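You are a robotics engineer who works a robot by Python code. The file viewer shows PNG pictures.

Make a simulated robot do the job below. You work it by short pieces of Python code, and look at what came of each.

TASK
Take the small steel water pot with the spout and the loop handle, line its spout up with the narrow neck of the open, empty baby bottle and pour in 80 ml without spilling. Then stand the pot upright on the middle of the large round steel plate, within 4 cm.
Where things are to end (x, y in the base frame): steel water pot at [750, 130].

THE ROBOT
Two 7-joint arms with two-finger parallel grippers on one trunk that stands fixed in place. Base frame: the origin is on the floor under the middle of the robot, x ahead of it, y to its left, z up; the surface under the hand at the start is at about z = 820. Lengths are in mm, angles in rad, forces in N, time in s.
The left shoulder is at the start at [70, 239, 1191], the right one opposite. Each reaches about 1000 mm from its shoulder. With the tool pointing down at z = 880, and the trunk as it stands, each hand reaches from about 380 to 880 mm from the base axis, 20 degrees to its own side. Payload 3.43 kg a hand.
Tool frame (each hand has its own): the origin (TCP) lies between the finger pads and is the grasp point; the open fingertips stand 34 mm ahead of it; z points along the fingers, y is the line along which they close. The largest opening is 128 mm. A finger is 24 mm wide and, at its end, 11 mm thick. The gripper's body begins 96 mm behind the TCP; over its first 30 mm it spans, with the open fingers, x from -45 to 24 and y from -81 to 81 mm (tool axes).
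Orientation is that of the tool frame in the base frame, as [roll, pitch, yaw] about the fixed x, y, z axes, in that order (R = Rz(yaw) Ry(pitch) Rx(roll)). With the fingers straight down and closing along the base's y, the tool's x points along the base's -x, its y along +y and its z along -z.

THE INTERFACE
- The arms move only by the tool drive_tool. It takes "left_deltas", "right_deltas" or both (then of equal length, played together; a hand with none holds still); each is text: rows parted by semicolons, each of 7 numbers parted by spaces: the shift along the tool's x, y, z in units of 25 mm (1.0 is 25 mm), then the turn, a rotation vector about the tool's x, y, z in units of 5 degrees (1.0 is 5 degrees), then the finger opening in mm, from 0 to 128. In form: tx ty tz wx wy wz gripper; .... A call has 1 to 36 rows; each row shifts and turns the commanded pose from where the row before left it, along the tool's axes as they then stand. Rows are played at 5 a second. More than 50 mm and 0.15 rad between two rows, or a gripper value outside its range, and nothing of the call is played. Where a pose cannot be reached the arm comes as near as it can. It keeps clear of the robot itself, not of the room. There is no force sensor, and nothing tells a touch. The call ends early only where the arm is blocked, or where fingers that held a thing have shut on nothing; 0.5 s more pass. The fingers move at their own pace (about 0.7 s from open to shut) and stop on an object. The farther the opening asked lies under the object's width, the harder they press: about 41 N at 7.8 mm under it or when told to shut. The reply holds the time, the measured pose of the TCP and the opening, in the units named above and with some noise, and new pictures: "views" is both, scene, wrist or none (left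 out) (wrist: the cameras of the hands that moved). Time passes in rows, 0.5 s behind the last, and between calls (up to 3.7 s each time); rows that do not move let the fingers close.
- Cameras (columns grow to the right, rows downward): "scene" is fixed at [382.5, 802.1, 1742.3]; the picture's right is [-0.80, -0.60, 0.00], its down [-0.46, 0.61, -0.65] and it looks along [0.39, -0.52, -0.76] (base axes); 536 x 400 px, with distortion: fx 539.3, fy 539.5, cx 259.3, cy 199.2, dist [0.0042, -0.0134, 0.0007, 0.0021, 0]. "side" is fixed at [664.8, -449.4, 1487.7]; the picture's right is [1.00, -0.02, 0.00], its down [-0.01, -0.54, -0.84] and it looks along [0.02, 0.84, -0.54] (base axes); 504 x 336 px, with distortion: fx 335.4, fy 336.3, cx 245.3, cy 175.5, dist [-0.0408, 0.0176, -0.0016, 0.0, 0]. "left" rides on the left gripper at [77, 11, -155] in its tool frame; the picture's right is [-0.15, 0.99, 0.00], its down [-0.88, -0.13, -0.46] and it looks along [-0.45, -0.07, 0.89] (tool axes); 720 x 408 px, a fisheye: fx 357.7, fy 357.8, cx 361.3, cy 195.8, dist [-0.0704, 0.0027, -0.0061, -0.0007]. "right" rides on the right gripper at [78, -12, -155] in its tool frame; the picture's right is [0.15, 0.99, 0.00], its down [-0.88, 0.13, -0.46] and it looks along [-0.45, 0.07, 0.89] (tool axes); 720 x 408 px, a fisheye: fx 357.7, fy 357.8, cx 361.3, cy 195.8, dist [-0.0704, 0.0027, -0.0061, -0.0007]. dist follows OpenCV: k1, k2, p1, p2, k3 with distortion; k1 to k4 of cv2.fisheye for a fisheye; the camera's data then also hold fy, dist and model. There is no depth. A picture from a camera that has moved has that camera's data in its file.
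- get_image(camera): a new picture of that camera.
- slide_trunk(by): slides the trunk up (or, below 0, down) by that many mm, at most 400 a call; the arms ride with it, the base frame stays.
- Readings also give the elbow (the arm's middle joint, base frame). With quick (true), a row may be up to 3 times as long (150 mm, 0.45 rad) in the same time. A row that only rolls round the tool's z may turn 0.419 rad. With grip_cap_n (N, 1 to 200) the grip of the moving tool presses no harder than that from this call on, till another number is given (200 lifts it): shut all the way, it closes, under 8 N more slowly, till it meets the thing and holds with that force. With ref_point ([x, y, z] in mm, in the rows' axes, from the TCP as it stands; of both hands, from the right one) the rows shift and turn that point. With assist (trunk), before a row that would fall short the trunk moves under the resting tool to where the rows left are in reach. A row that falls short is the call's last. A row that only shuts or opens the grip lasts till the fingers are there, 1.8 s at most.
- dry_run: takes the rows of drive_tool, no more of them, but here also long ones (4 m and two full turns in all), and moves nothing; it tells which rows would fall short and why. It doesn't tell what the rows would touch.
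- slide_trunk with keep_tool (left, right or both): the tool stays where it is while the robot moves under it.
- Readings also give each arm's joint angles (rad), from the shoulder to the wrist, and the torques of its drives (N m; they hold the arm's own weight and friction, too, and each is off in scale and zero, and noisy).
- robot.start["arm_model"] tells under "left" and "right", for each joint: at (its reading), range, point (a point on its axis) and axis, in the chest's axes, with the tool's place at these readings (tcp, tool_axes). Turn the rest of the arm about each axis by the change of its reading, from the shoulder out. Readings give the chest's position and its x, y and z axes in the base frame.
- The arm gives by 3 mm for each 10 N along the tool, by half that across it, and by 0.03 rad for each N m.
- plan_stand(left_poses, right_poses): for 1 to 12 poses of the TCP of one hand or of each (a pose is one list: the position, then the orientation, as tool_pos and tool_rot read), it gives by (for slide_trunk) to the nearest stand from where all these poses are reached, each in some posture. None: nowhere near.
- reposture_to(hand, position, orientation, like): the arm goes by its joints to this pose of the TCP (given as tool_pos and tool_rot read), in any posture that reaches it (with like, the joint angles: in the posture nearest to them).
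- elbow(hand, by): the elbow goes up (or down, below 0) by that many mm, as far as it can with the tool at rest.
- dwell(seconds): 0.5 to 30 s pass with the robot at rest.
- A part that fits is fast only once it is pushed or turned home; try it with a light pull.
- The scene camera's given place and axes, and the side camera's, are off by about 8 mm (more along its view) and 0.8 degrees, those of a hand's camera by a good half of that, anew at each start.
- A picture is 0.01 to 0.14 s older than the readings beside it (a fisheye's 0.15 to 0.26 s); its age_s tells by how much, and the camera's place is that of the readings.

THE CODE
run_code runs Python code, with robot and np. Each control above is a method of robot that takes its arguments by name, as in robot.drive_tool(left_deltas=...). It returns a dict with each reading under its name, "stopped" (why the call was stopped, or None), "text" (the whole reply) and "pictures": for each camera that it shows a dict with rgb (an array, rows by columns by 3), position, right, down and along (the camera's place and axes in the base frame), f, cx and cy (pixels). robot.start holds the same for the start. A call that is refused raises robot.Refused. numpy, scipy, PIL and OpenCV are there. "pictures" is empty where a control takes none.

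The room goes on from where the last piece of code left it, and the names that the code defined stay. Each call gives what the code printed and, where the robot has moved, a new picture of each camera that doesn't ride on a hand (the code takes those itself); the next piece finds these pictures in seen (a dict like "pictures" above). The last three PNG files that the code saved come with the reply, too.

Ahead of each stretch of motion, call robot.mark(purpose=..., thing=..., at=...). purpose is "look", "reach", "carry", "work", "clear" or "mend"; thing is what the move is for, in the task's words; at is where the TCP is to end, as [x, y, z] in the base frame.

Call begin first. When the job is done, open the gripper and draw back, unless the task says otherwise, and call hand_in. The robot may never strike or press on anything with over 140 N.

Request:
begin()

```text
The code runs in /workdir/runs/start0.
clock: 0.0
left_tool_pos: [353.9, 464.3, 1169.5]
left_tool_rot: [-3.14, 0.0, -3.139]
left_gripper_width: 127.9
left_joint angles: [0.229, 1.96, 0.161, 2.183, 2.11, -1.658, 0.625]
left_joint torques: [7.14, 19.71, 4.33, -5.1, 0.07, 0.14, -0.2]
left_elbow: [63.5, 634.4, 1361.4]
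right_tool_pos: [602.7, 23.3, 1224.4]
right_tool_rot: [-3.141, -0.003, 3.141]
right_gripper_width: 127.6
right_joint angles: [1.974, 0.154, -1.449, 1.314, -1.222, 1.836, -1.908]
right_joint torques: [29.07, 2.29, 8.46, -2.6, -0.05, 0.06, 0.19]
right_elbow: [462.4, -272.5, 1361.8]
trunk travel left (down, up): [-671.0, 269.0]
chest position: [3.6, 3.1, 1191.0]
chest axes: [[1.0, 0.0, -0.0032], [0.0, 1.0, -0.0019], [0.0032, 0.0019, 1.0]]
at 0 s; pictures: scene, side
```

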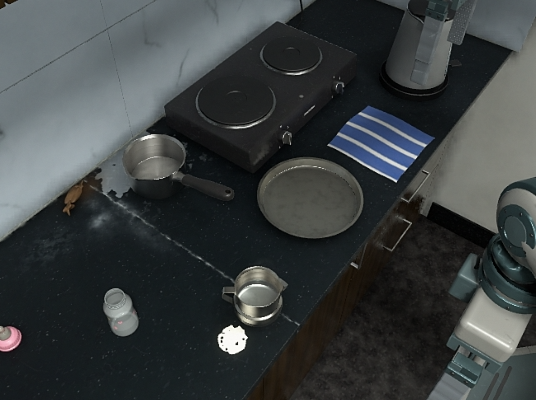

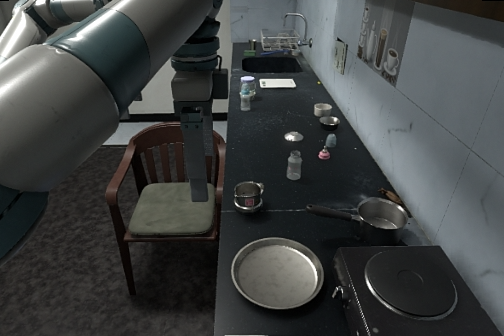

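```python
import cv2, json
from PIL import Image
print(robot.start.keys())
print(robot.start['arm_model'])
P={}
for c in ['scene','side','left','right']:
    r=robot.get_image(camera=c)
    P[c]=r['pictures'][c]
    print(c,{k:v for k,v in P[c].items() if k!='rgb'})
def save(img,name,box=None,s=1):
    im=Image.fromarray(img)
    if box: im=im.crop(box)
    im=im.resize((int(im.width*s),int(im.height*s)),Image.BICUBIC)
    im.save(name)
save(P['scene']['rgb'],'a.png',(80,240,320,380),5)
save(P['side']['rgb'],'b.png',(210,120,350,230),8)
save(np.vstack([P['left']['rgb'],P['right']['rgb']]),'c.png',None,1.5)
```

```text
dict_keys(['stopped', 'text', 'clock', 'left_tool_pos', 'left_tool_rot', 'left_gripper_width', 'left_joint angles', 'left_joint torques', 'left_elbow', 'right_tool_pos', 'right_tool_rot', 'right_gripper_width', 'right_joint angles', 'right_joint torques', 'right_elbow', 'trunk travel left (down, up)', 'chest position', 'chest axes', 'pictures', 'arm_model'])
{'left': {'at': [0.22846, 1.95931, 0.16074, 2.18411, 2.11028, -1.65754, 0.62535], 'range': [[-1.15192, 2.96706], [-0.40143, 2.56563], [-2.56563, 2.56563], [0.03491, 2.51327], [-2.86234, 2.86234], [-2.00713, 2.00713], [-3.00197, 3.00197]], 'point': [[66.2, 161.0, 0.9], [66.2, 237.2, 1.0], [55.0, 356.0, 48.6], [59.2, 631.4, 171.8], [161.3, 592.2, 198.3], [346.2, 458.9, 218.9], [346.6, 459.0, 163.9]], 'axis': [[0.0, -1.0, -0.0019], [0.9733, -0.0004, 0.2295], [0.087, -0.9248, -0.3704], [0.3654, 0.3755, -0.8517], [-0.8079, 0.5824, -0.0899], [-0.5843, -0.8115, -0.0054], [-0.0058, -0.0025, 1.0]], 'slides': [False, False, False, False, False, False, False], 'tcp': [347.6, 459.5, -17.1], 'tool_axes': [[-1.0, -0.0012, -0.0058], [-0.0012, 1.0, 0.0025], [0.0058, 0.0025, -1.0]]}, 'right': {'at': [1.97379, 0.15307,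 -1.44897, 1.31441, -1.22173, 1.83626, -1.90817], 'range': [[-1.15192, 2.96706], [-0.40143, 2.56563], [-2.56563, 2.56563], [0.03491, 2.51327], [-2.86234, 2.86234], [-2.00713, 2.00713], [-3.00197, 3.00197]], 'point': [[66.2, -165.5, 0.3], [66.2, -241.7, 0.1], [182.9, -261.4, 50.3], [458.1, -275.3, 173.0], [520.3, -190.2, 212.6], [593.1, 18.0, 273.6], [593.4, 18.1, 218.6]], 'axis': [[0.0, -1.0, -0.0019], [0.3952, 0.0017, -0.9186], [0.9079, -0.1531, 0.3903], [-0.4093, -0.1218, 0.9043], [0.3182, 0.9098, 0.2666], [-0.9435, 0.3312, -0.0041], [0.0053, 0.0027, -1.0]], 'slides': [False, False, False, False, False, False, False], 'tcp': [594.4, 18.6, 37.6], 'tool_axes': [[-1.0, 0.0003, -0.0053], [0.0003, 1.0, 0.0027], [0.0053, 0.0027, -1.0]]}}
scene {'position': array([ 382.5,  802.1, 1742.3]), 'right': array([-0.7978, -0.603 ,  0.    ]), 'down': array([-0.459 ,  0.6073, -0.6485]), 'along': array([ 0.391 , -0.5173, -0.7612]), 'f': 539.3, 'cx': 259.3, 'cy': 199.2, 'fy': 539.5, 'dist': array([ 0.0042, -0.0134,  0.0007,  0.0021,  0.    ]), 'model': 'radial', 'age_s': 0.119}
side {'position': array([ 664.8, -449.4, 1487.7]), 'right': array([ 0.9998, -0.0191,  0.    ]), 'down': array([-0.0104, -0.5427, -0.8399]), 'along': array([ 0.0161,  0.8397, -0.5428]), 'f': 335.4, 'cx': 245.3, 'cy': 175.5, 'fy': 336.3, 'dist': array([-0.0408,  0.0176, -0.0016,  0.    ,  0.    ]), 'model': 'radial', 'age_s': 0.132}
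left {'position': array([ 277.8,  475.9, 1325.8]), 'right': array([0.1451, 0.9894, 0.0013]), 'down': array([ 0.8813, -0.1299,  0.4543]), 'along': array([ 0.4496, -0.0647, -0.8909]), 'f': 357.7, 'cx': 361.3, 'cy': 195.8, 'fy': 357.8, 'dist': array([-0.0704,  0.0027, -0.0061, -0.0007]), 'model': 'fisheye', 'age_s': 0.229}
right {'position': array([ 525.4,   13.2, 1377.9]), 'right': array([-0.1469,  0.9892, -0.0019]), 'down': array([0.8811, 0.1316, 0.4544]), 'along': array([ 0.4497,  0.0651, -0.8908]), 'f': 357.7, 'cx': 361.3, 'cy': 195.8, 'fy': 357.8, 'dist': array([-0.0704,  0.0027, -0.0061, -0.0007]), 'model': 'fisheye', 'age_s': 0.192}
at 0 s; pictures: a.png, b.png, c.png
```

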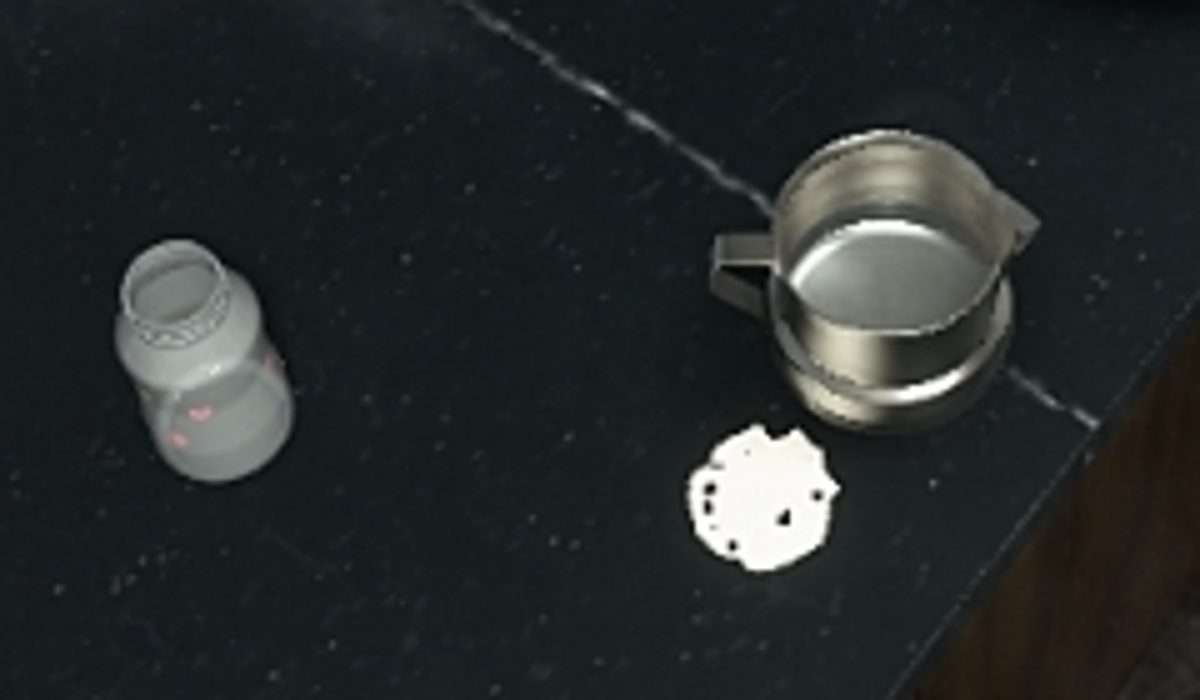

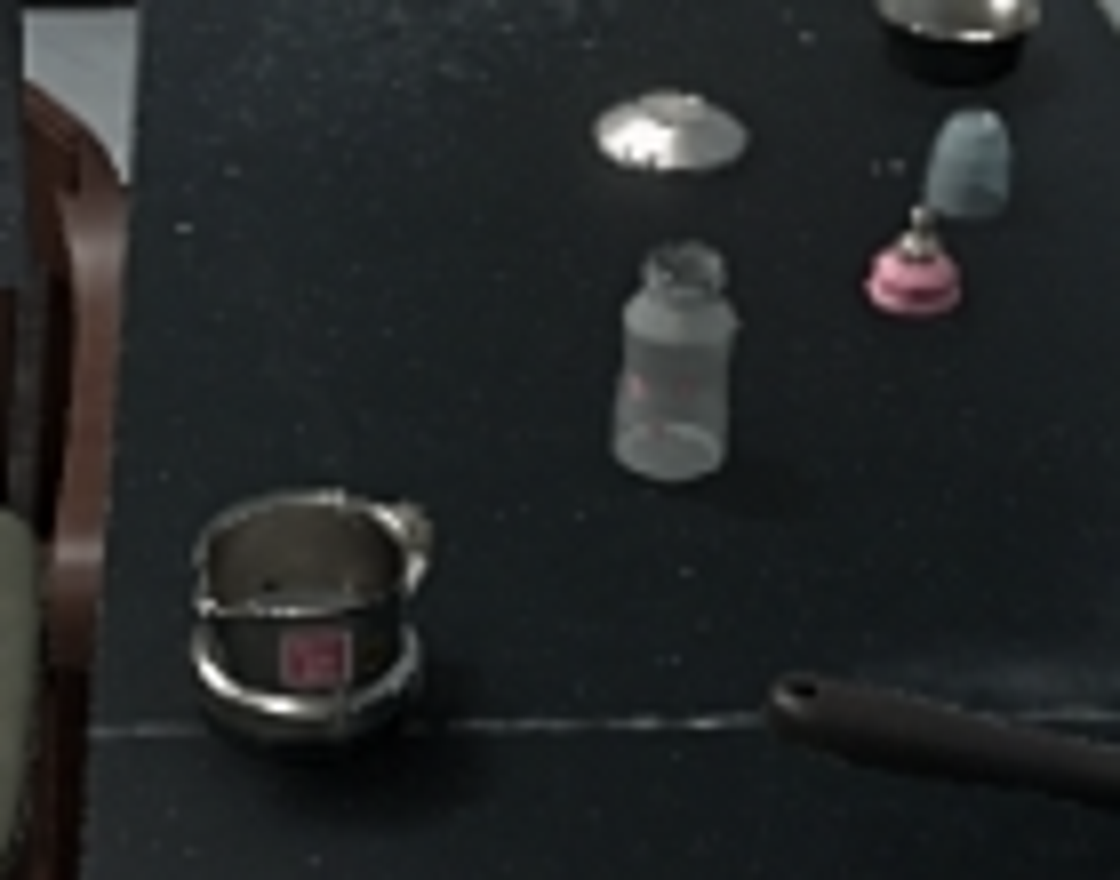

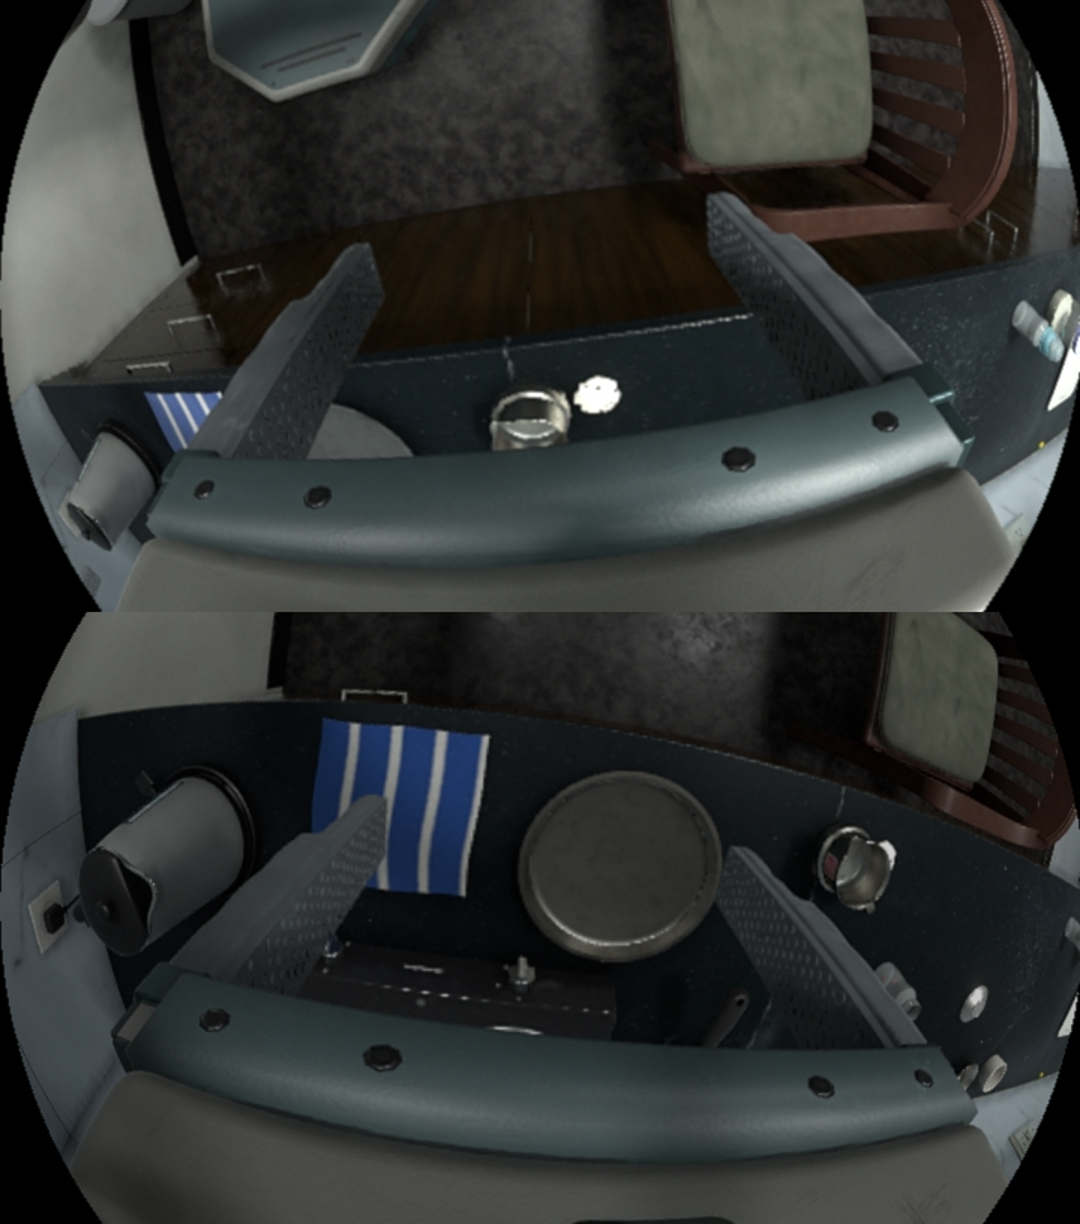

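```python
from scipy.spatial.transform import Rotation as Rot
from scipy.optimize import least_squares
def KD(p): return np.array([[p['f'],0,p['cx']],[0,p['fy'],p['cy']],[0,0,1.]]),np.array(p['dist'],float)
def Rc(p): return np.array([p['right'],p['down'],p['along']],float)
def proj(p,X):
    X=np.atleast_2d(np.array(X,float)); Xc=(X-p['position'])@Rc(p).T
    K,D=KD(p)
    if p['model']=='fisheye':
        r=np.hypot(Xc[:,0],Xc[:,1]); th=np.arctan2(r,Xc[:,2])
        td=th*(1+D[0]*th**2+D[1]*th**4+D[2]*th**6+D[3]*th**8)
        s=td/np.maximum(r,1e-9)
        return np.c_[K[0,0]*Xc[:,0]*s+K[0,2],K[1,1]*Xc[:,1]*s+K[1,2]]
    return cv2.projectPoints(Xc.reshape(-1,1,3),np.zeros(3),np.zeros(3),K,D)[0].reshape(-1,2)
def ray(p,uv):
    K,D=KD(p); a=np.array(uv,float).reshape(-1,1,2)
    n=(cv2.fisheye.undistortPoints(a,K,D) if p['model']=='fisheye' else cv2.undistortPoints(a,K,D)).reshape(-1,2)
    d=np.c_[n,np.ones(len(n))]@Rc(p); d/=np.linalg.norm(d,axis=1)[:,None]
    return d[0] if len(d)==1 else d
def onz(p,uv,z):
    d=ray(p,uv); return p['position']+d*((z-p['position'][2])/d[...,2])[...,None]
def tri(obs):
    A=np.zeros((3,3));b=np.zeros(3)
    for p,uv in obs:
        d=ray(p,uv);M=np.eye(3)-np.outer(d,d);A+=M;b+=M@p['position']
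    X=np.linalg.solve(A,b)
    return X,[np.round(proj(p,X)[0]-uv,1) for p,uv in obs]
def avg(c,n=8):
    ims=[robot.get_image(camera=c)['pictures'][c] for i in range(n)]
    p=dict(ims[-1]); p['rgb']=np.mean([i['rgb'].astype(float) for i in ims],0).round().astype(np.uint8)
    for k in ['position','right','down','along']: p[k]=np.mean([i[k] for i in ims],0)
    return p
S0=avg('scene');D0=avg('side');R0=avg('right');L0=avg('left')
def grid(img,name,box,s,step=10,gamma=1,pts=None,lines=None):
    x0,y0,x1,y1=box
    im=img[y0:y1,x0:x1]
    im=((im/255.)**gamma*255).astype(np.uint8)
    im=cv2.resize(im,None,fx=s,fy=s,interpolation=cv2.INTER_CUBIC).copy()
    T=lambda u:((np.array(u,float)-[x0,y0]+.5)*s-.5)
    for x in range((x0//step+1)*step,x1,step):
        X=int(T([x,0])[0]);cv2.line(im,(X,0),(X,8),(255,255,0),1);cv2.putText(im,str(x),(X-12,20),0,.4,(255,255,0),1)
        for y in range((y0//step+1)*step,y1,step):
            cv2.circle(im,(X,int(T([0,y])[1])),1,(0,255,255),-1)
    for y in range((y0//step+1)*step,y1,step):
        Y=int(T([0,y])[1]);cv2.line(im,(0,Y),(8,Y),(255,255,0),1);cv2.putText(im,str(y),(10,Y+4),0,.4,(255,255,0),1)
    for l in (lines or []):
        cv2.polylines(im,[np.round(T(l)*8).astype(np.int32)],False,(255,0,0),1,cv2.LINE_AA,3)
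    if pts is not None:
        for q in pts: cv2.circle(im,tuple(int(round(v)) for v in T(q)),3,(0,255,0),1)
    if name: Image.fromarray(im).save(name)
    return im
grid(S0['rgb'],'a.png',(212,255,300,335),12,gamma=.7)
grid(D0['rgb'],'b.png',(222,170,277,222),18,gamma=.6)
grid(R0['rgb'],'c.png',(530,130,610,210),12,gamma=.6)
print(robot.get_image(camera='scene')['text'])
```

```text
taken
at 0 s; pictures: a.png, b.png, c.png
```

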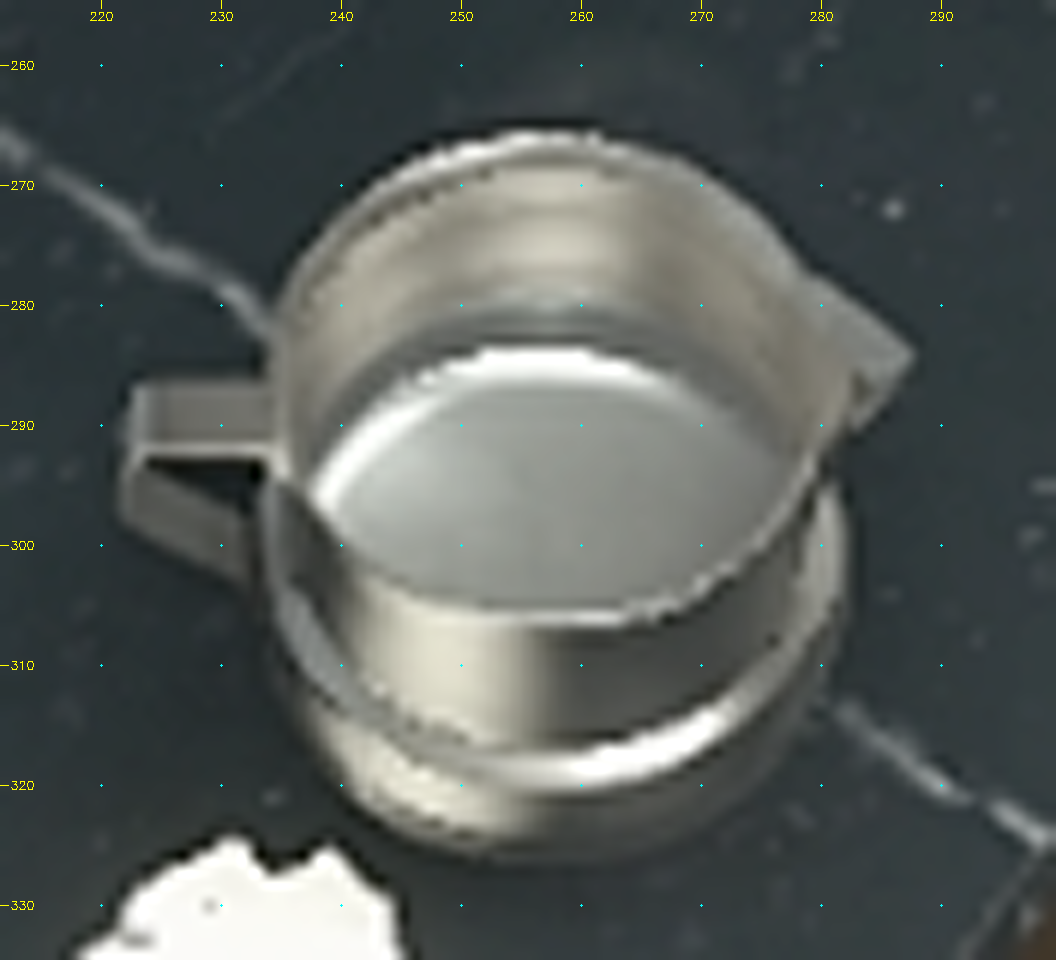

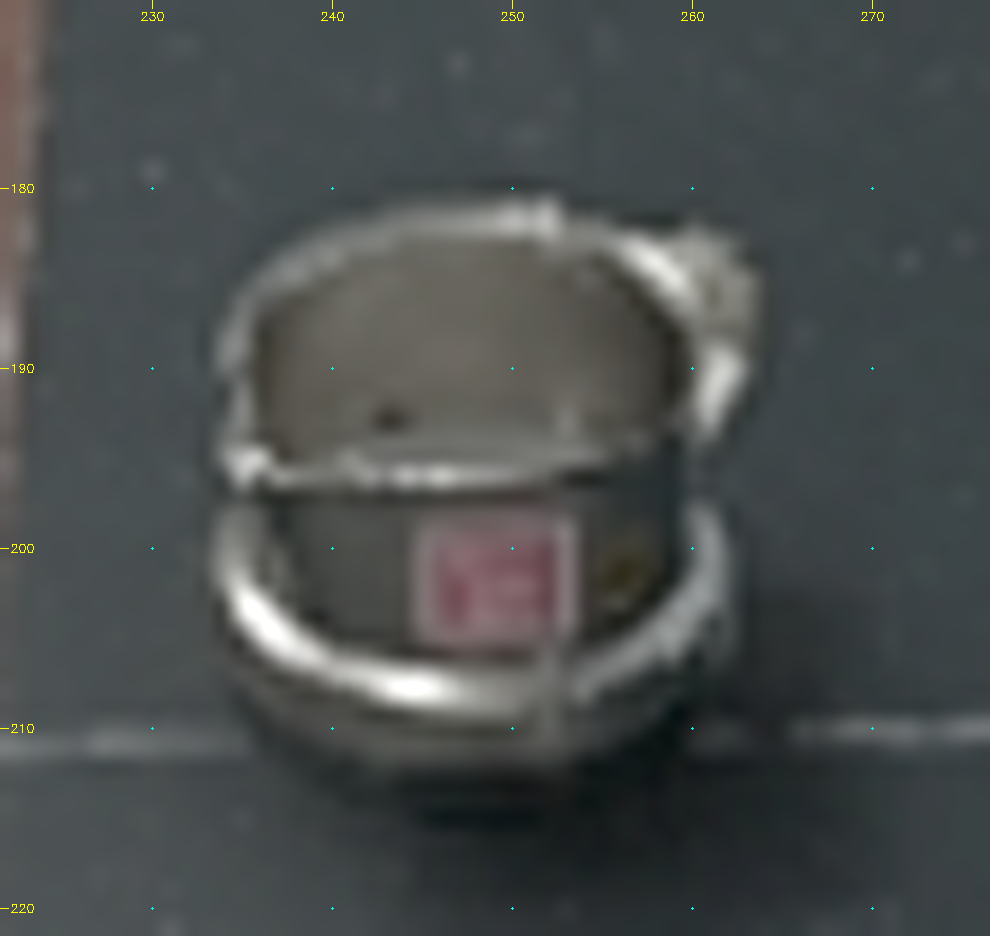

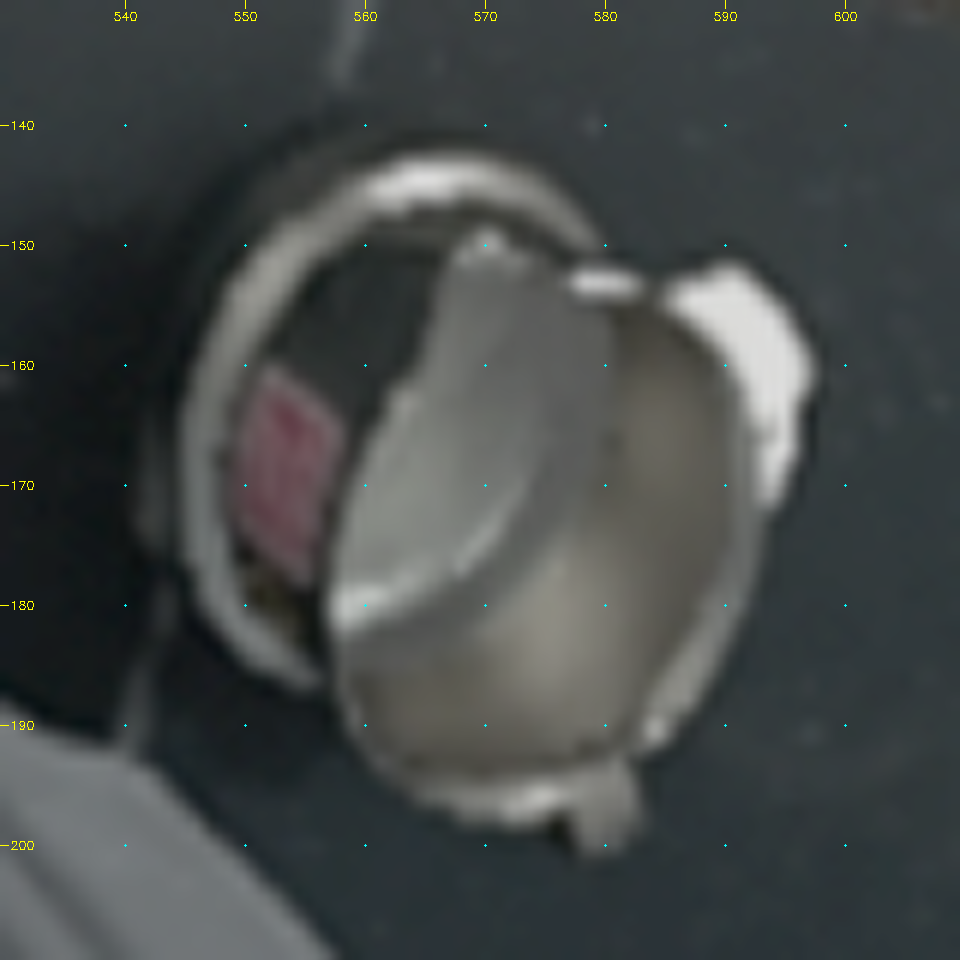

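```python
a=grid(S0['rgb'],None,(92,280,152,345),12,gamma=.7)
b=grid(D0['rgb'],None,(275,145,315,184),20,gamma=.6)
Image.fromarray(np.hstack([a,b])).save('a.png')
grid(L0['rgb'],'b.png',(315,215,425,310),10,gamma=.7)
grid(R0['rgb'],'c.png',(190,40,720,330),3,step=20,gamma=.6)
print('spout',tri([(S0,(287.8,284)),(D0,(234.5,195.7)),(R0,(570,149))]))
print('rim c',tri([(S0,(257.3,286)),(D0,(247.3,188.8)),(R0,(575,174.5))]))
print('plate',onz(S0,(310.5,197.5),840),onz(D0,(277.5,273),840))
```

```text
spout (array([643.2485921 , 364.05082524, 900.26038769]), [array([2.8, 4.5]), array([-1.6, -2.7]), array([-6.2,  5.7])])
rim c (array([684.38294554, 398.75969821, 897.97976489]), [array([3.4, 4.5]), array([-0.9, -2. ]), array([-4.5,  5.4])])
plate [758.98247932 116.98003116 840.        ] [754.85448813 109.59839767 840.        ]
at 0 s; pictures: a.png, b.png, c.png
```

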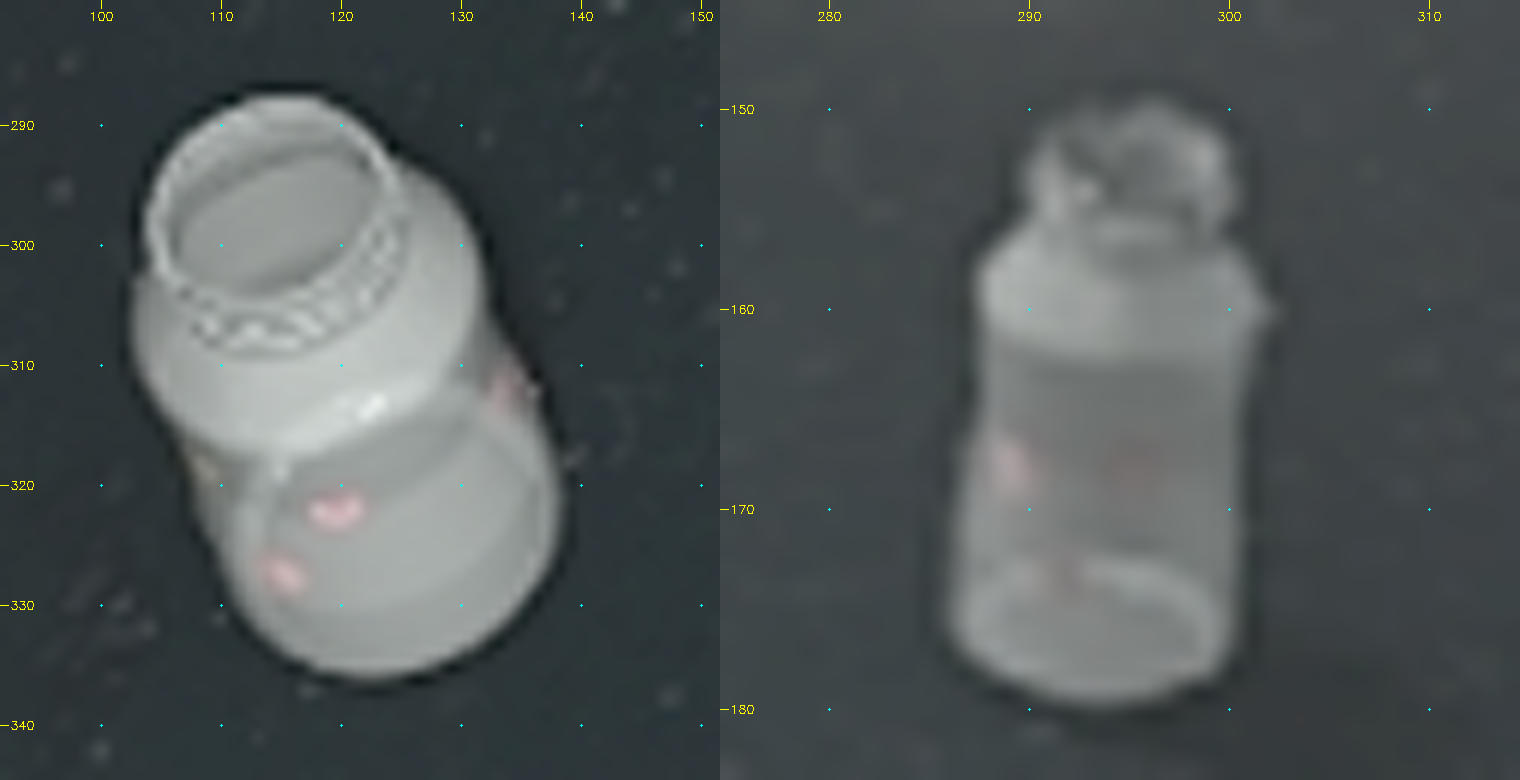

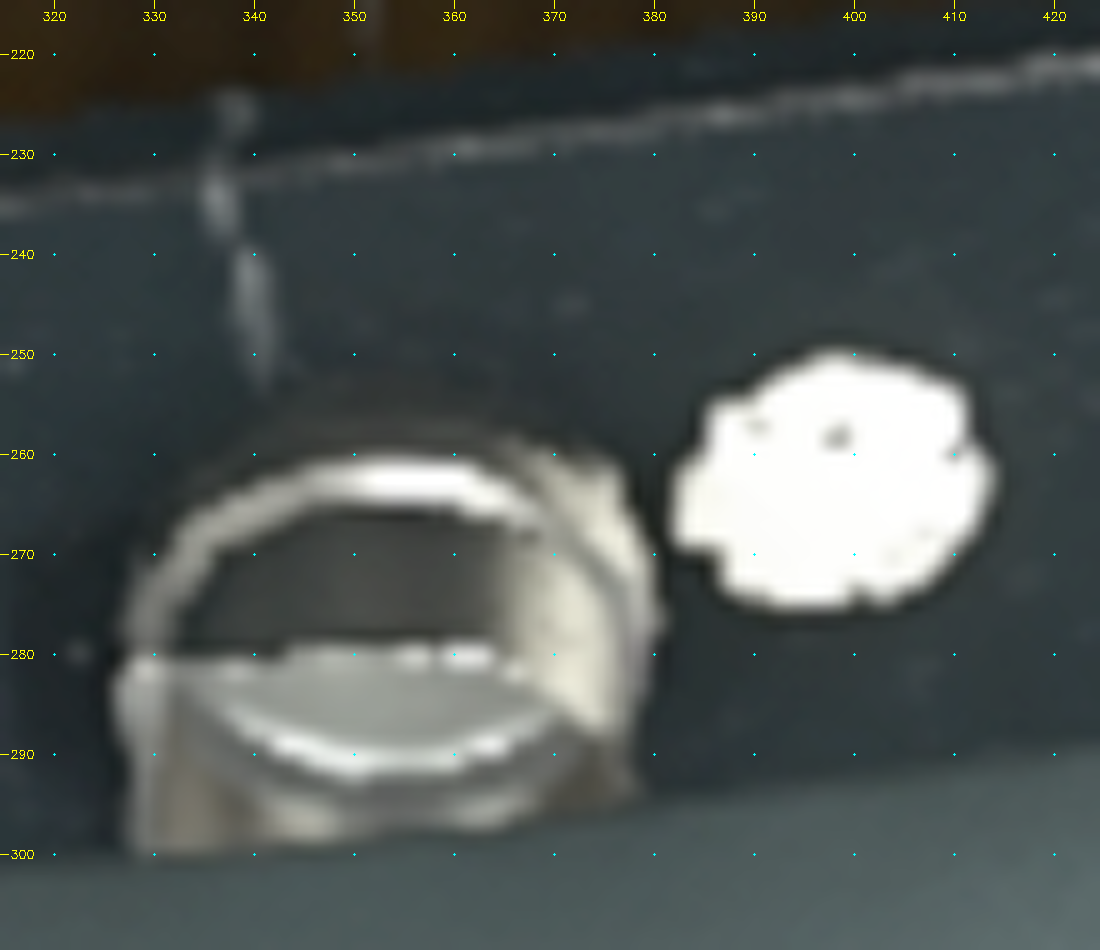

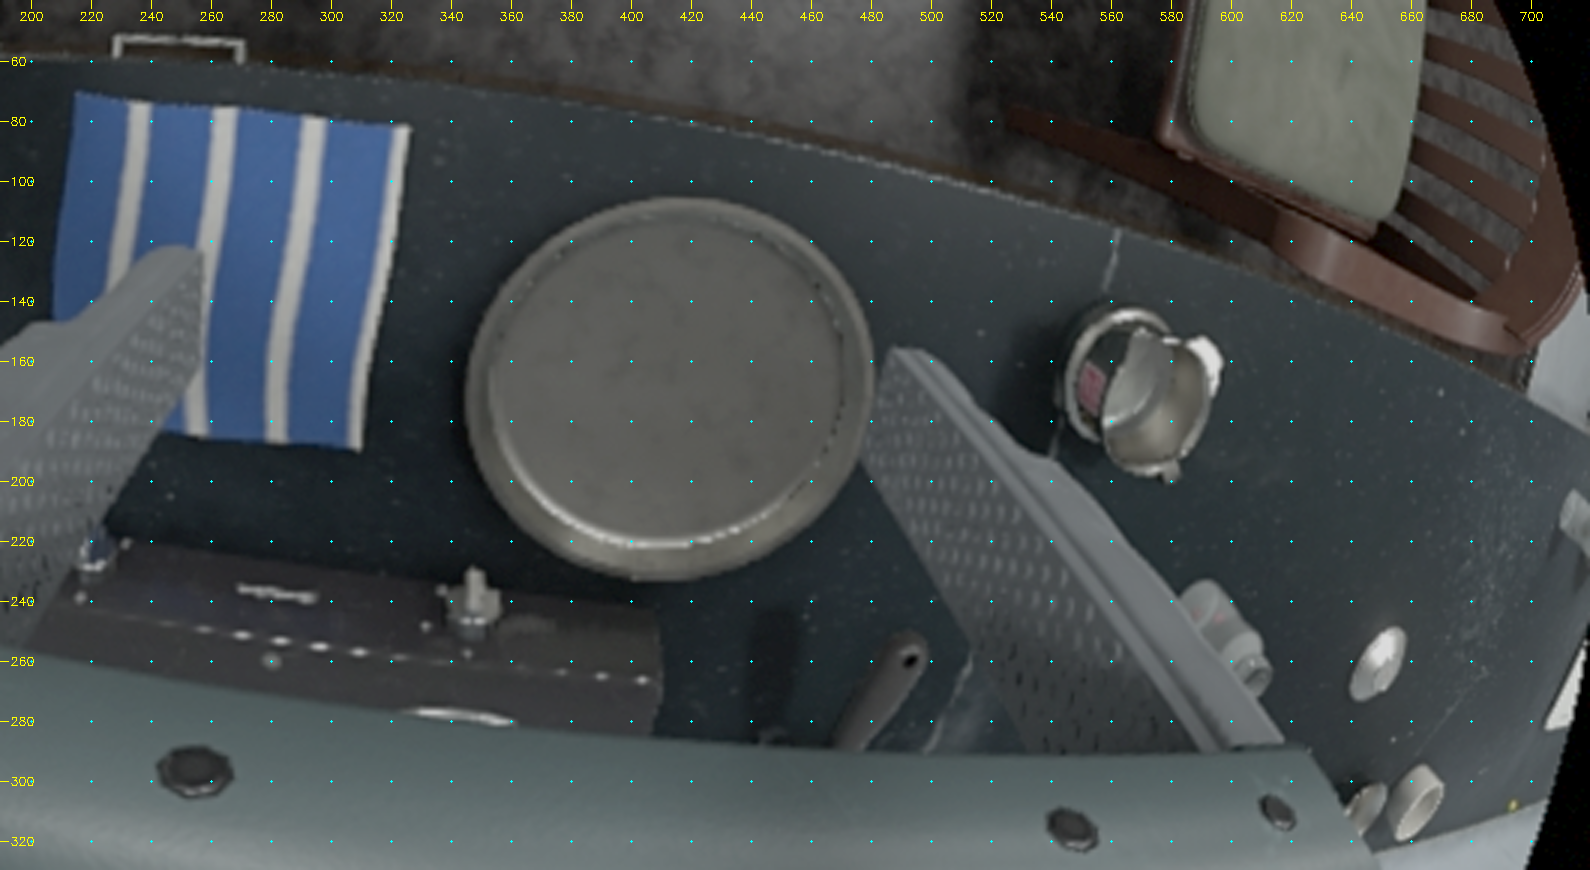

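```python
grid(S0['rgb'],'a.png',(200,90,450,250),6,step=10,gamma=.7)
grid(D0['rgb'],'b.png',(205,190,365,336),8,gamma=.6)
grid(L0['rgb'],'c.png',(60,200,340,320),5,gamma=.7)
```

```text
at 0 s; pictures: a.png, b.png, c.png
```

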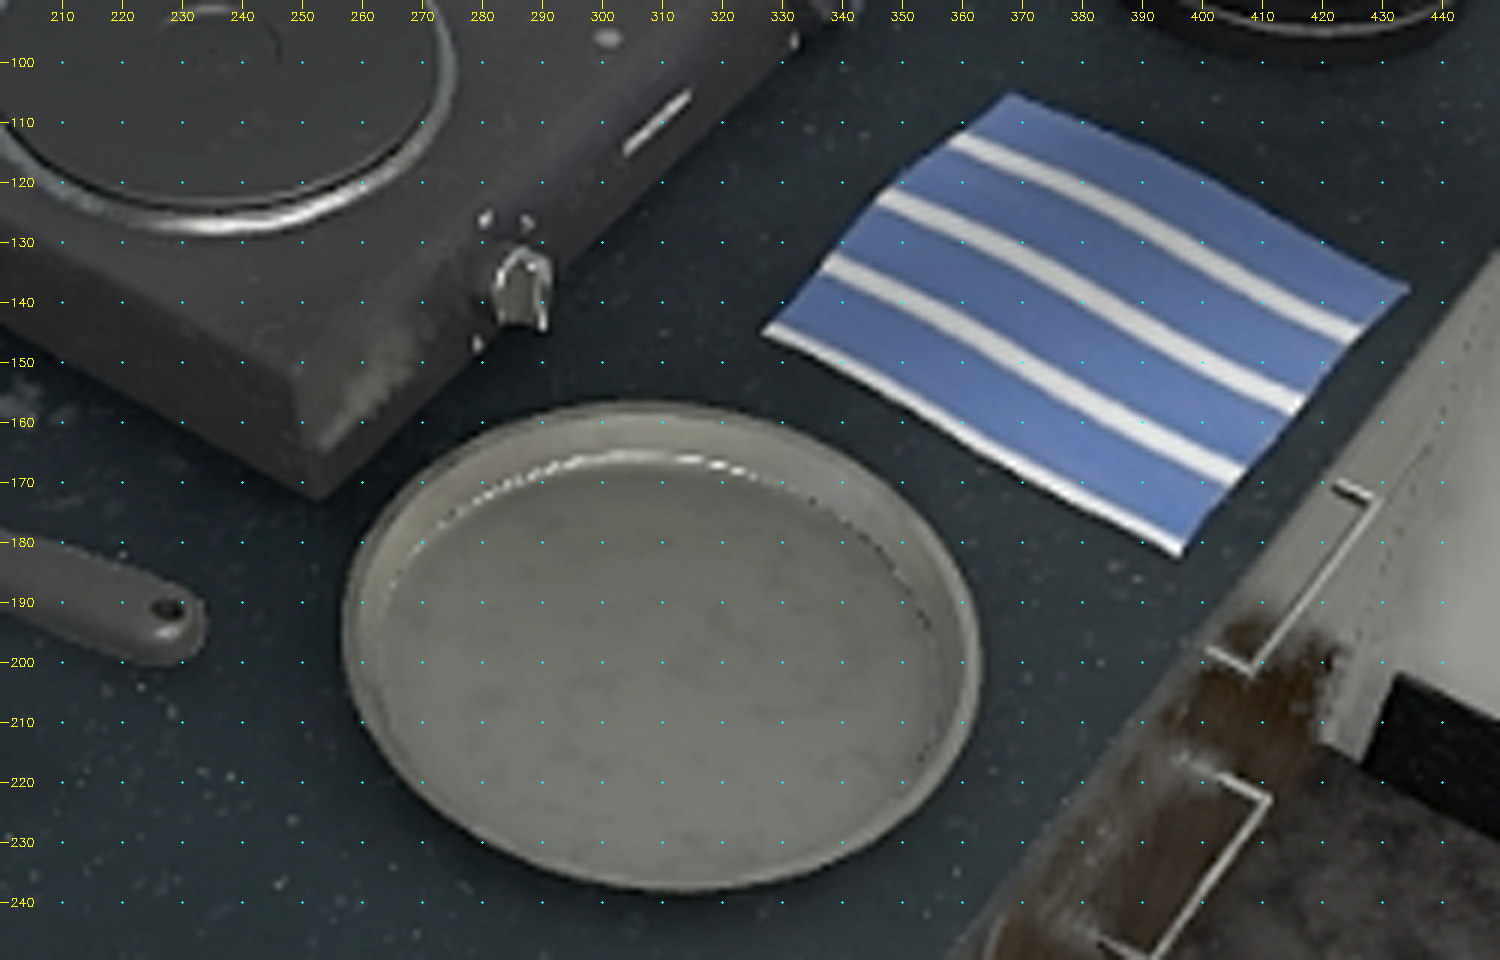

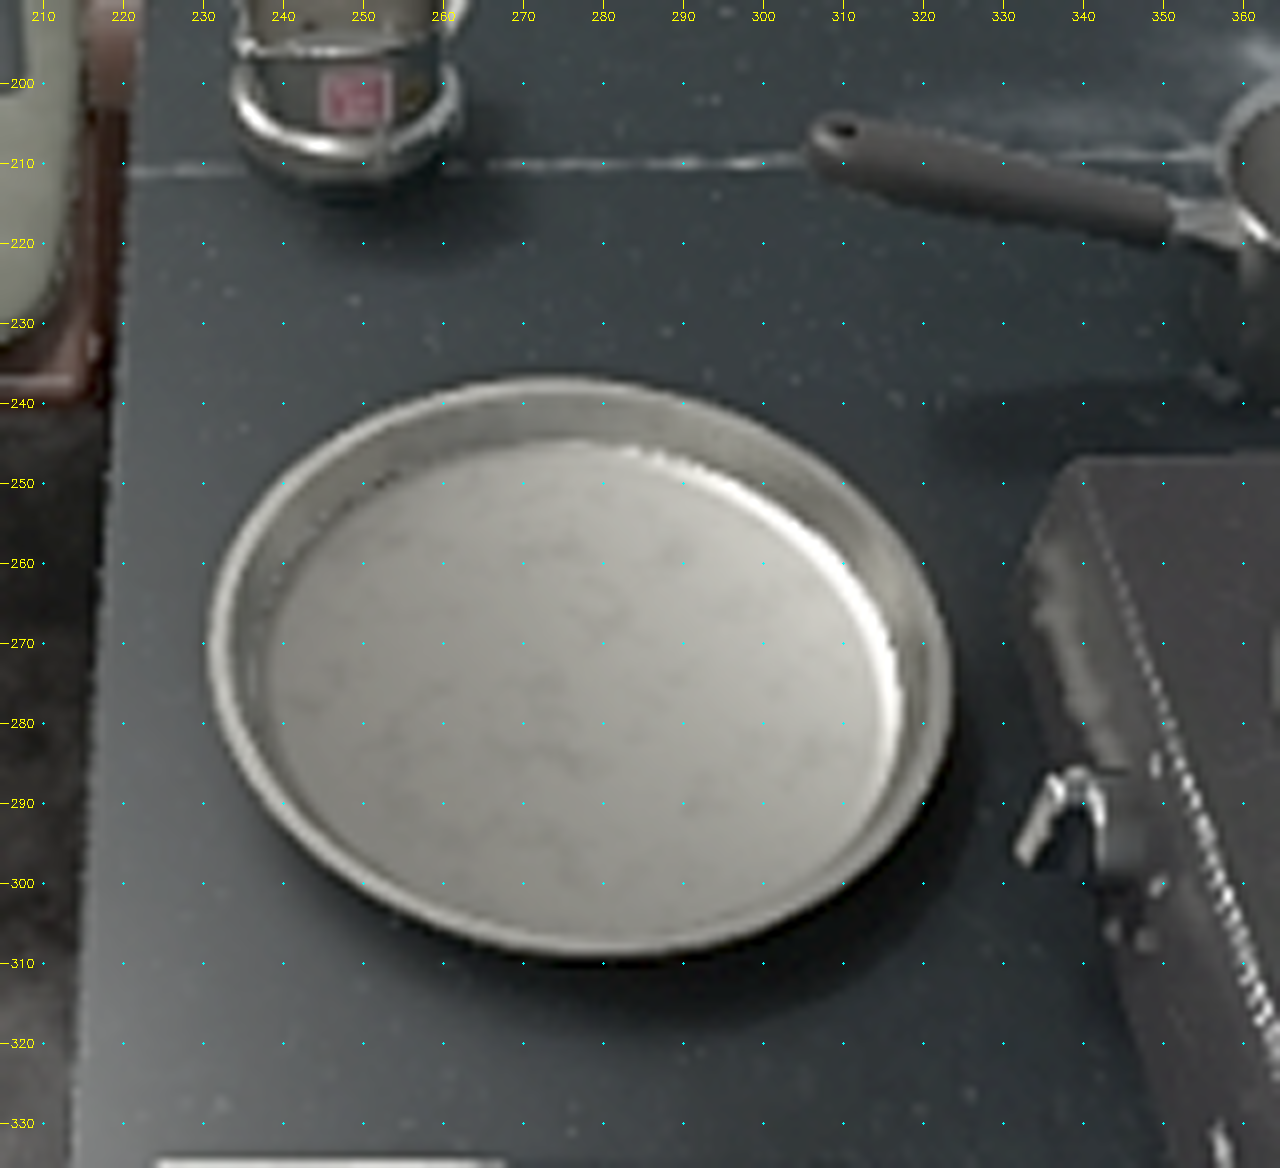

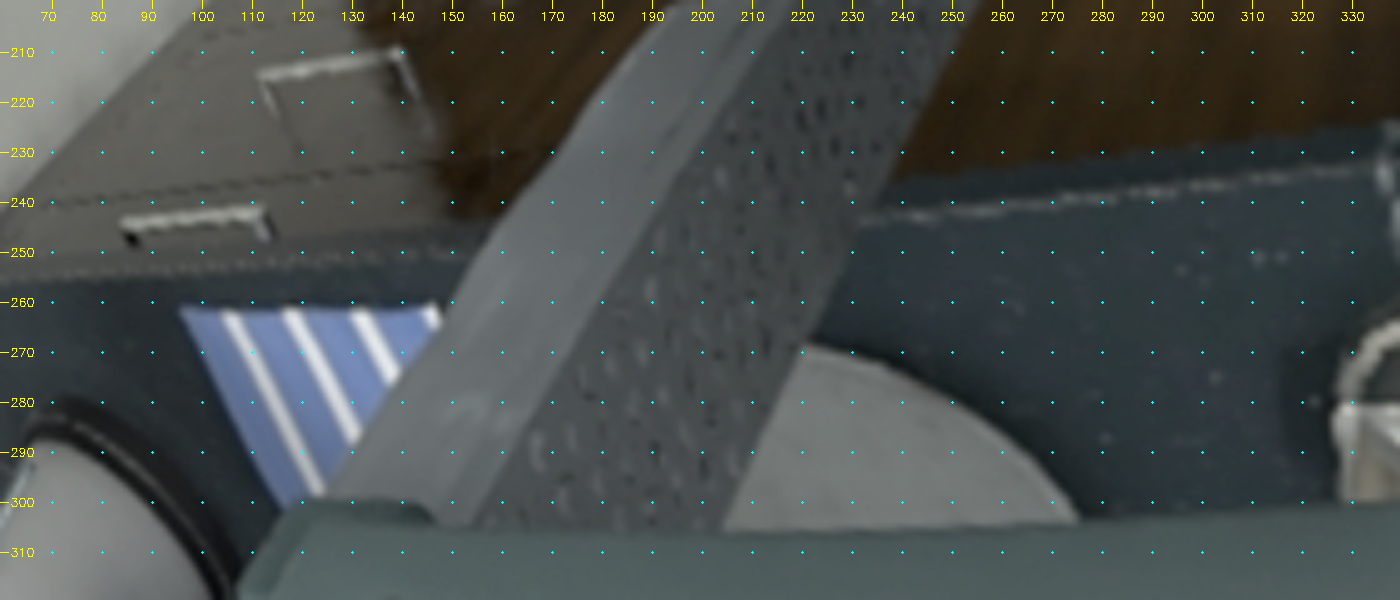

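```python
def adj(p,d):
    # correction in the camera's own axes: d[:3] shift mm, d[3:] rotvec
    q=dict(p); R=Rc(p); U,_,Vt=np.linalg.svd(R); R=U@Vt
    q['position']=p['position']+d[:3]@R
    R2=Rot.from_rotvec(d[3:]).as_matrix().T@R
    q['right'],q['down'],q['along']=R2
    return q
def circ(c,r,n=120,R=np.eye(3)):
    a=np.linspace(0,2*np.pi,n+1); return np.array(c)+np.c_[r*np.cos(a),r*np.sin(a),0*a]@R.T
def sdist(poly,uv):
    uv=np.array(uv,float); A=poly[:-1];B=poly[1:];d=B-A
    t=np.clip(((uv[:,None]-A)*d).sum(2)/np.maximum((d*d).sum(1),1e-12),0,1)
    e=uv[:,None]-(A+t[...,None]*d); n=np.linalg.norm(e,axis=2); i=n.argmin(1);k=np.arange(len(uv))
    return n[k,i]*np.sign(d[i,0]*e[k,i,1]-d[i,1]*e[k,i,0])
def Z(box,s,pts): return (np.array(pts,float)+.5)/s-.5+np.array(box[:2])
V={'S':(S0,'S'),'D':(D0,'D'),'R':(R0,'R'),'L':(L0,'L')}
PT={'t1':{'S':(434.6,137.6),'R':(214.7,70.3),'L':(95.4,260.8)},
 't2':{'S':(396.3,182.7),'R':(326.5,81.8),'L':(146.6,260.2)},
 't3':{'S':(326.5,145),'R':(309.8,190)},
 'h1':{'S':(428.5,172.8),'R':(228.7,52),'L':(84.6,244.4)},
 'h2':{'S':(408,201.8),'R':(270,54.2),'L':(111,242)},
 'seam':{'S':(299.2,324.8),'D':(220.8,211.2),'R':(562.5,116),'L':(336,232)},
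 'hole':{'S':(227.6,191.2),'D':(310,205.9),'R':(493.2,259.7)},
 'spout':{'S':(287.8,284),'D':(234.5,195.7),'R':(570,149),'L':(327.3,281)},
 'spot':{'S':(236.3,343),'L':(398.3,258.3)},
 'lid':{'D':(293.5,135.5),'R':(649.5,261)},
 'yel':{'D':(318.5,82.5),'R':(694,308)},
 'mouth':{'S':(114.4,296.4),'D':(295,152.8),'R':(609,266)},
}
CI={'plate':({'S':Z((200,90),6,[(342,620),(635,400),(982,660),(685,892),(420,475),(880,478),(900,815),(430,790)]),
   'D':Z((205,190),8,[(208,640),(555,376),(953,685),(605,958),(310,455),(830,462),(860,872),(310,862)]),
   'R':Z((190,40),3,[(465,395),(675,197),(874,380),(660,581),(530,250),(820,255),(810,520),(520,527)])},[750,130,845,115]),
 'rim':({'S':Z((212,255),12,[(268,380),(545,130),(350,205),(720,185),(560,626),(720,580),(380,585)]),
   'D':Z((222,170),18,[(218,350),(480,205),(300,248),(450,488),(620,462)]),
   'R':Z((530,130),12,[(330,620),(490,815),(380,765),(700,690),(758,480),(700,330)])},[684,399,898,41])}
ONC=['seam','spot']
def bundle(V,PT,CI,ONC,viewsig=None):
    cams=['S','D','R','L']; pk=list(PT); ck=list(CI); vk=[v for v in V if V[v][1]=='L']
    x0=np.r_[np.zeros(24),np.zeros(6*len(vk)),820,np.concatenate([tri([(V[v][0],uv) for v,uv in PT[k].items()])[0] for k in pk]),np.concatenate([CI[k][1] for k in ck])]
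    def un(x):
        dc={c:x[6*i:6*i+6]*[1,1,1,.001,.001,.001] for i,c in enumerate(cams)};o=24
        dv={v:x[o+6*i:o+6*i+6]*[1,1,1,.001,.001,.001] for i,v in enumerate(vk)};o+=6*len(vk)
        zc=x[o];o+=1
        X={k:x[o+3*i:o+3*i+3] for i,k in enumerate(pk)};o+=3*len(pk)
        C={k:x[o+4*i:o+4*i+4] for i,k in enumerate(ck)}
        W={v:adj(V[v][0],dc[V[v][1]]+dv.get(v,0)) for v in V}
        return dc,dv,zc,X,C,W
    def f(x):
        dc,dv,zc,X,C,W=un(x);r=[]
        for c in cams: r+=list(dc[c]/(np.array([5,5,8,.008,.008,.008])*(1 if c in 'SD' else .6)))
        for v in vk: r+=list(dv[v]/np.array([.7,.7,.7,.002,.002,.002]))
        r.append((zc-820)/5)
        for k in ONC: r.append((X[k][2]-zc)/.7)
        for k in pk:
            for v,uv in PT[k].items(): r+=list((proj(W[v],X[k])[0]-uv)/.6)
        for k in ck:
            for v,uv in CI[k][0].items(): r+=list(sdist(proj(W[v],circ(C[k][:3],C[k][3])),uv)/.6)
        return np.array(r)
    s=least_squares(f,x0,loss='soft_l1',f_scale=2)
    dc,dv,zc,X,C,W=un(s.x)
    sd=un(np.sqrt(np.diag(np.linalg.inv(s.jac.T@s.jac))))
    print('cost',s.cost,len(s.fun),'zc',zc,sd[2])
    for c in cams: print(c,np.round(dc[c],4))
    for v in vk: print(v,np.round(dv[v],4))
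    for k in pk: print(k,X[k].round(1),sd[3][k].round(1),{v:(proj(W[v],X[k])[0]-uv).round(1).tolist() for v,uv in PT[k].items()})
    for k in ck: print(k,C[k].round(1),sd[4][k].round(1),{v:sdist(proj(W[v],circ(C[k][:3],C[k][3])),uv).round(1).tolist() for v,uv in CI[k][0].items()})
    return dc,zc,X,C,W
np.set_printoptions(suppress=True,linewidth=170)
dc,zc,X,C,W=bundle(V,PT,CI,ONC)
```

```text
cost 305.55815638259827 143 zc 823.4752576509118 3.889478456645163
S [-6.4282 13.6994 -2.2017 -0.0046  0.0124 -0.0128]
D [-2.0946 -4.528   4.0883  0.0047 -0.0098  0.0018]
R [-3.6177 -0.1163 -1.0241 -0.0025  0.001   0.0012]
L [-1.2288  0.2007  2.593   0.0014  0.0054  0.0031]
L [-0.0656  0.0109  0.0533  0.0002  0.0008  0.0005]
t1 [ 611.8 -223.4  822.9] [3.5 5.2 7.4] {'S': [-1.2, 2.2], 'R': [-0.3, -0.5], 'L': [-1.5, 1.2]}
t2 [616.5 -32.4 823.6] [3.3 3.5 5.6] {'S': [-1.5, 1.7], 'R': [-0.2, -0.6], 'L': [-1.3, 1.3]}
t3 [805.9 -39.1 829.6] [4.1 3.7 5.2] {'S': [-0.1, -0.1], 'R': [0.0, -0.1]}
h1 [ 586.5 -215.7  777.2] [ 3.9  5.6 10. ] {'S': [8.0, -13.6], 'R': [0.4, 0.8], 'L': [15.3, -1.4]}
h2 [ 587.7 -139.5  772.1] [3.8 4.5 9.9] {'S': [13.9, -23.7], 'R': [0.3, 0.9], 'L': [8.3, -1.6]}
seam [591.4 389.8 823.5] [3.2 3.2 3.9] {'S': [-0.4, 0.0], 'D': [0.3, 0.1], 'R': [0.3, -0.4], 'L': [-0.3, 0.1]}
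hole [845.  283.6 923.5] [3.7 3.2 3.7] {'S': [0.1, 0.2], 'D': [-0.1, -0.2], 'R': [-0.2, 0.1]}
spout [633.9 372.  898.2] [3.2 3.  3.7] {'S': [0.1, 0.8], 'D': [-0.7, -0.5], 'R': [-0.7, 0.3], 'L': [-0.1, 0.5]}
spot [661.1 488.2 823.6] [3.6 3.4 3.9] {'S': [-0.2, -0.4], 'L': [0.1, -0.5]}
lid [885.5 889.4 840. ] [ 7.7 18.2 11. ] {'D': [-0.2, 0.4], 'R': [0.2, 0.2]}
yel [1144.  1637.6  844.3] [18.8 52.4 17.9] {'D': [-0.0, 0.0], 'R': [0.0, 0.0]}
mouth [845.1 586.  925. ] [4.1 3.8 4.1] {'S': [0.2, 0.4], 'D': [0.0, -0.6], 'R': [-0.5, 0.3]}
plate [742.9 129.4 846.7 115.2] [3.4 3.1 3.9 0.8] {'S': [0.4, 0.2, 0.1, 1.1, -0.2, 0.2, -0.4, -0.6], 'D': [-0.4, 0.4, -0.1, 0.0, -0.2, 0.5, -0.2, 0.7], 'R': [-0.7, -0.1, 0.1, 0.3, 0.8, -0.6, -0.2, -0.2]}
rim [676.7 406.7 897.3  42.2] [3.3 3.2 3.7 0.4] {'S': [-0.3, 0.4, -0.1, 0.1, 0.0, 0.3, 0.6], 'D': [0.6, 0.2, 0.1, -0.1, -0.0], 'R': [-0.3, 0.2, -0.1, 0.2, -0.7, -0.8]}
at 0 s; pictures: none, as the robot has not moved
```

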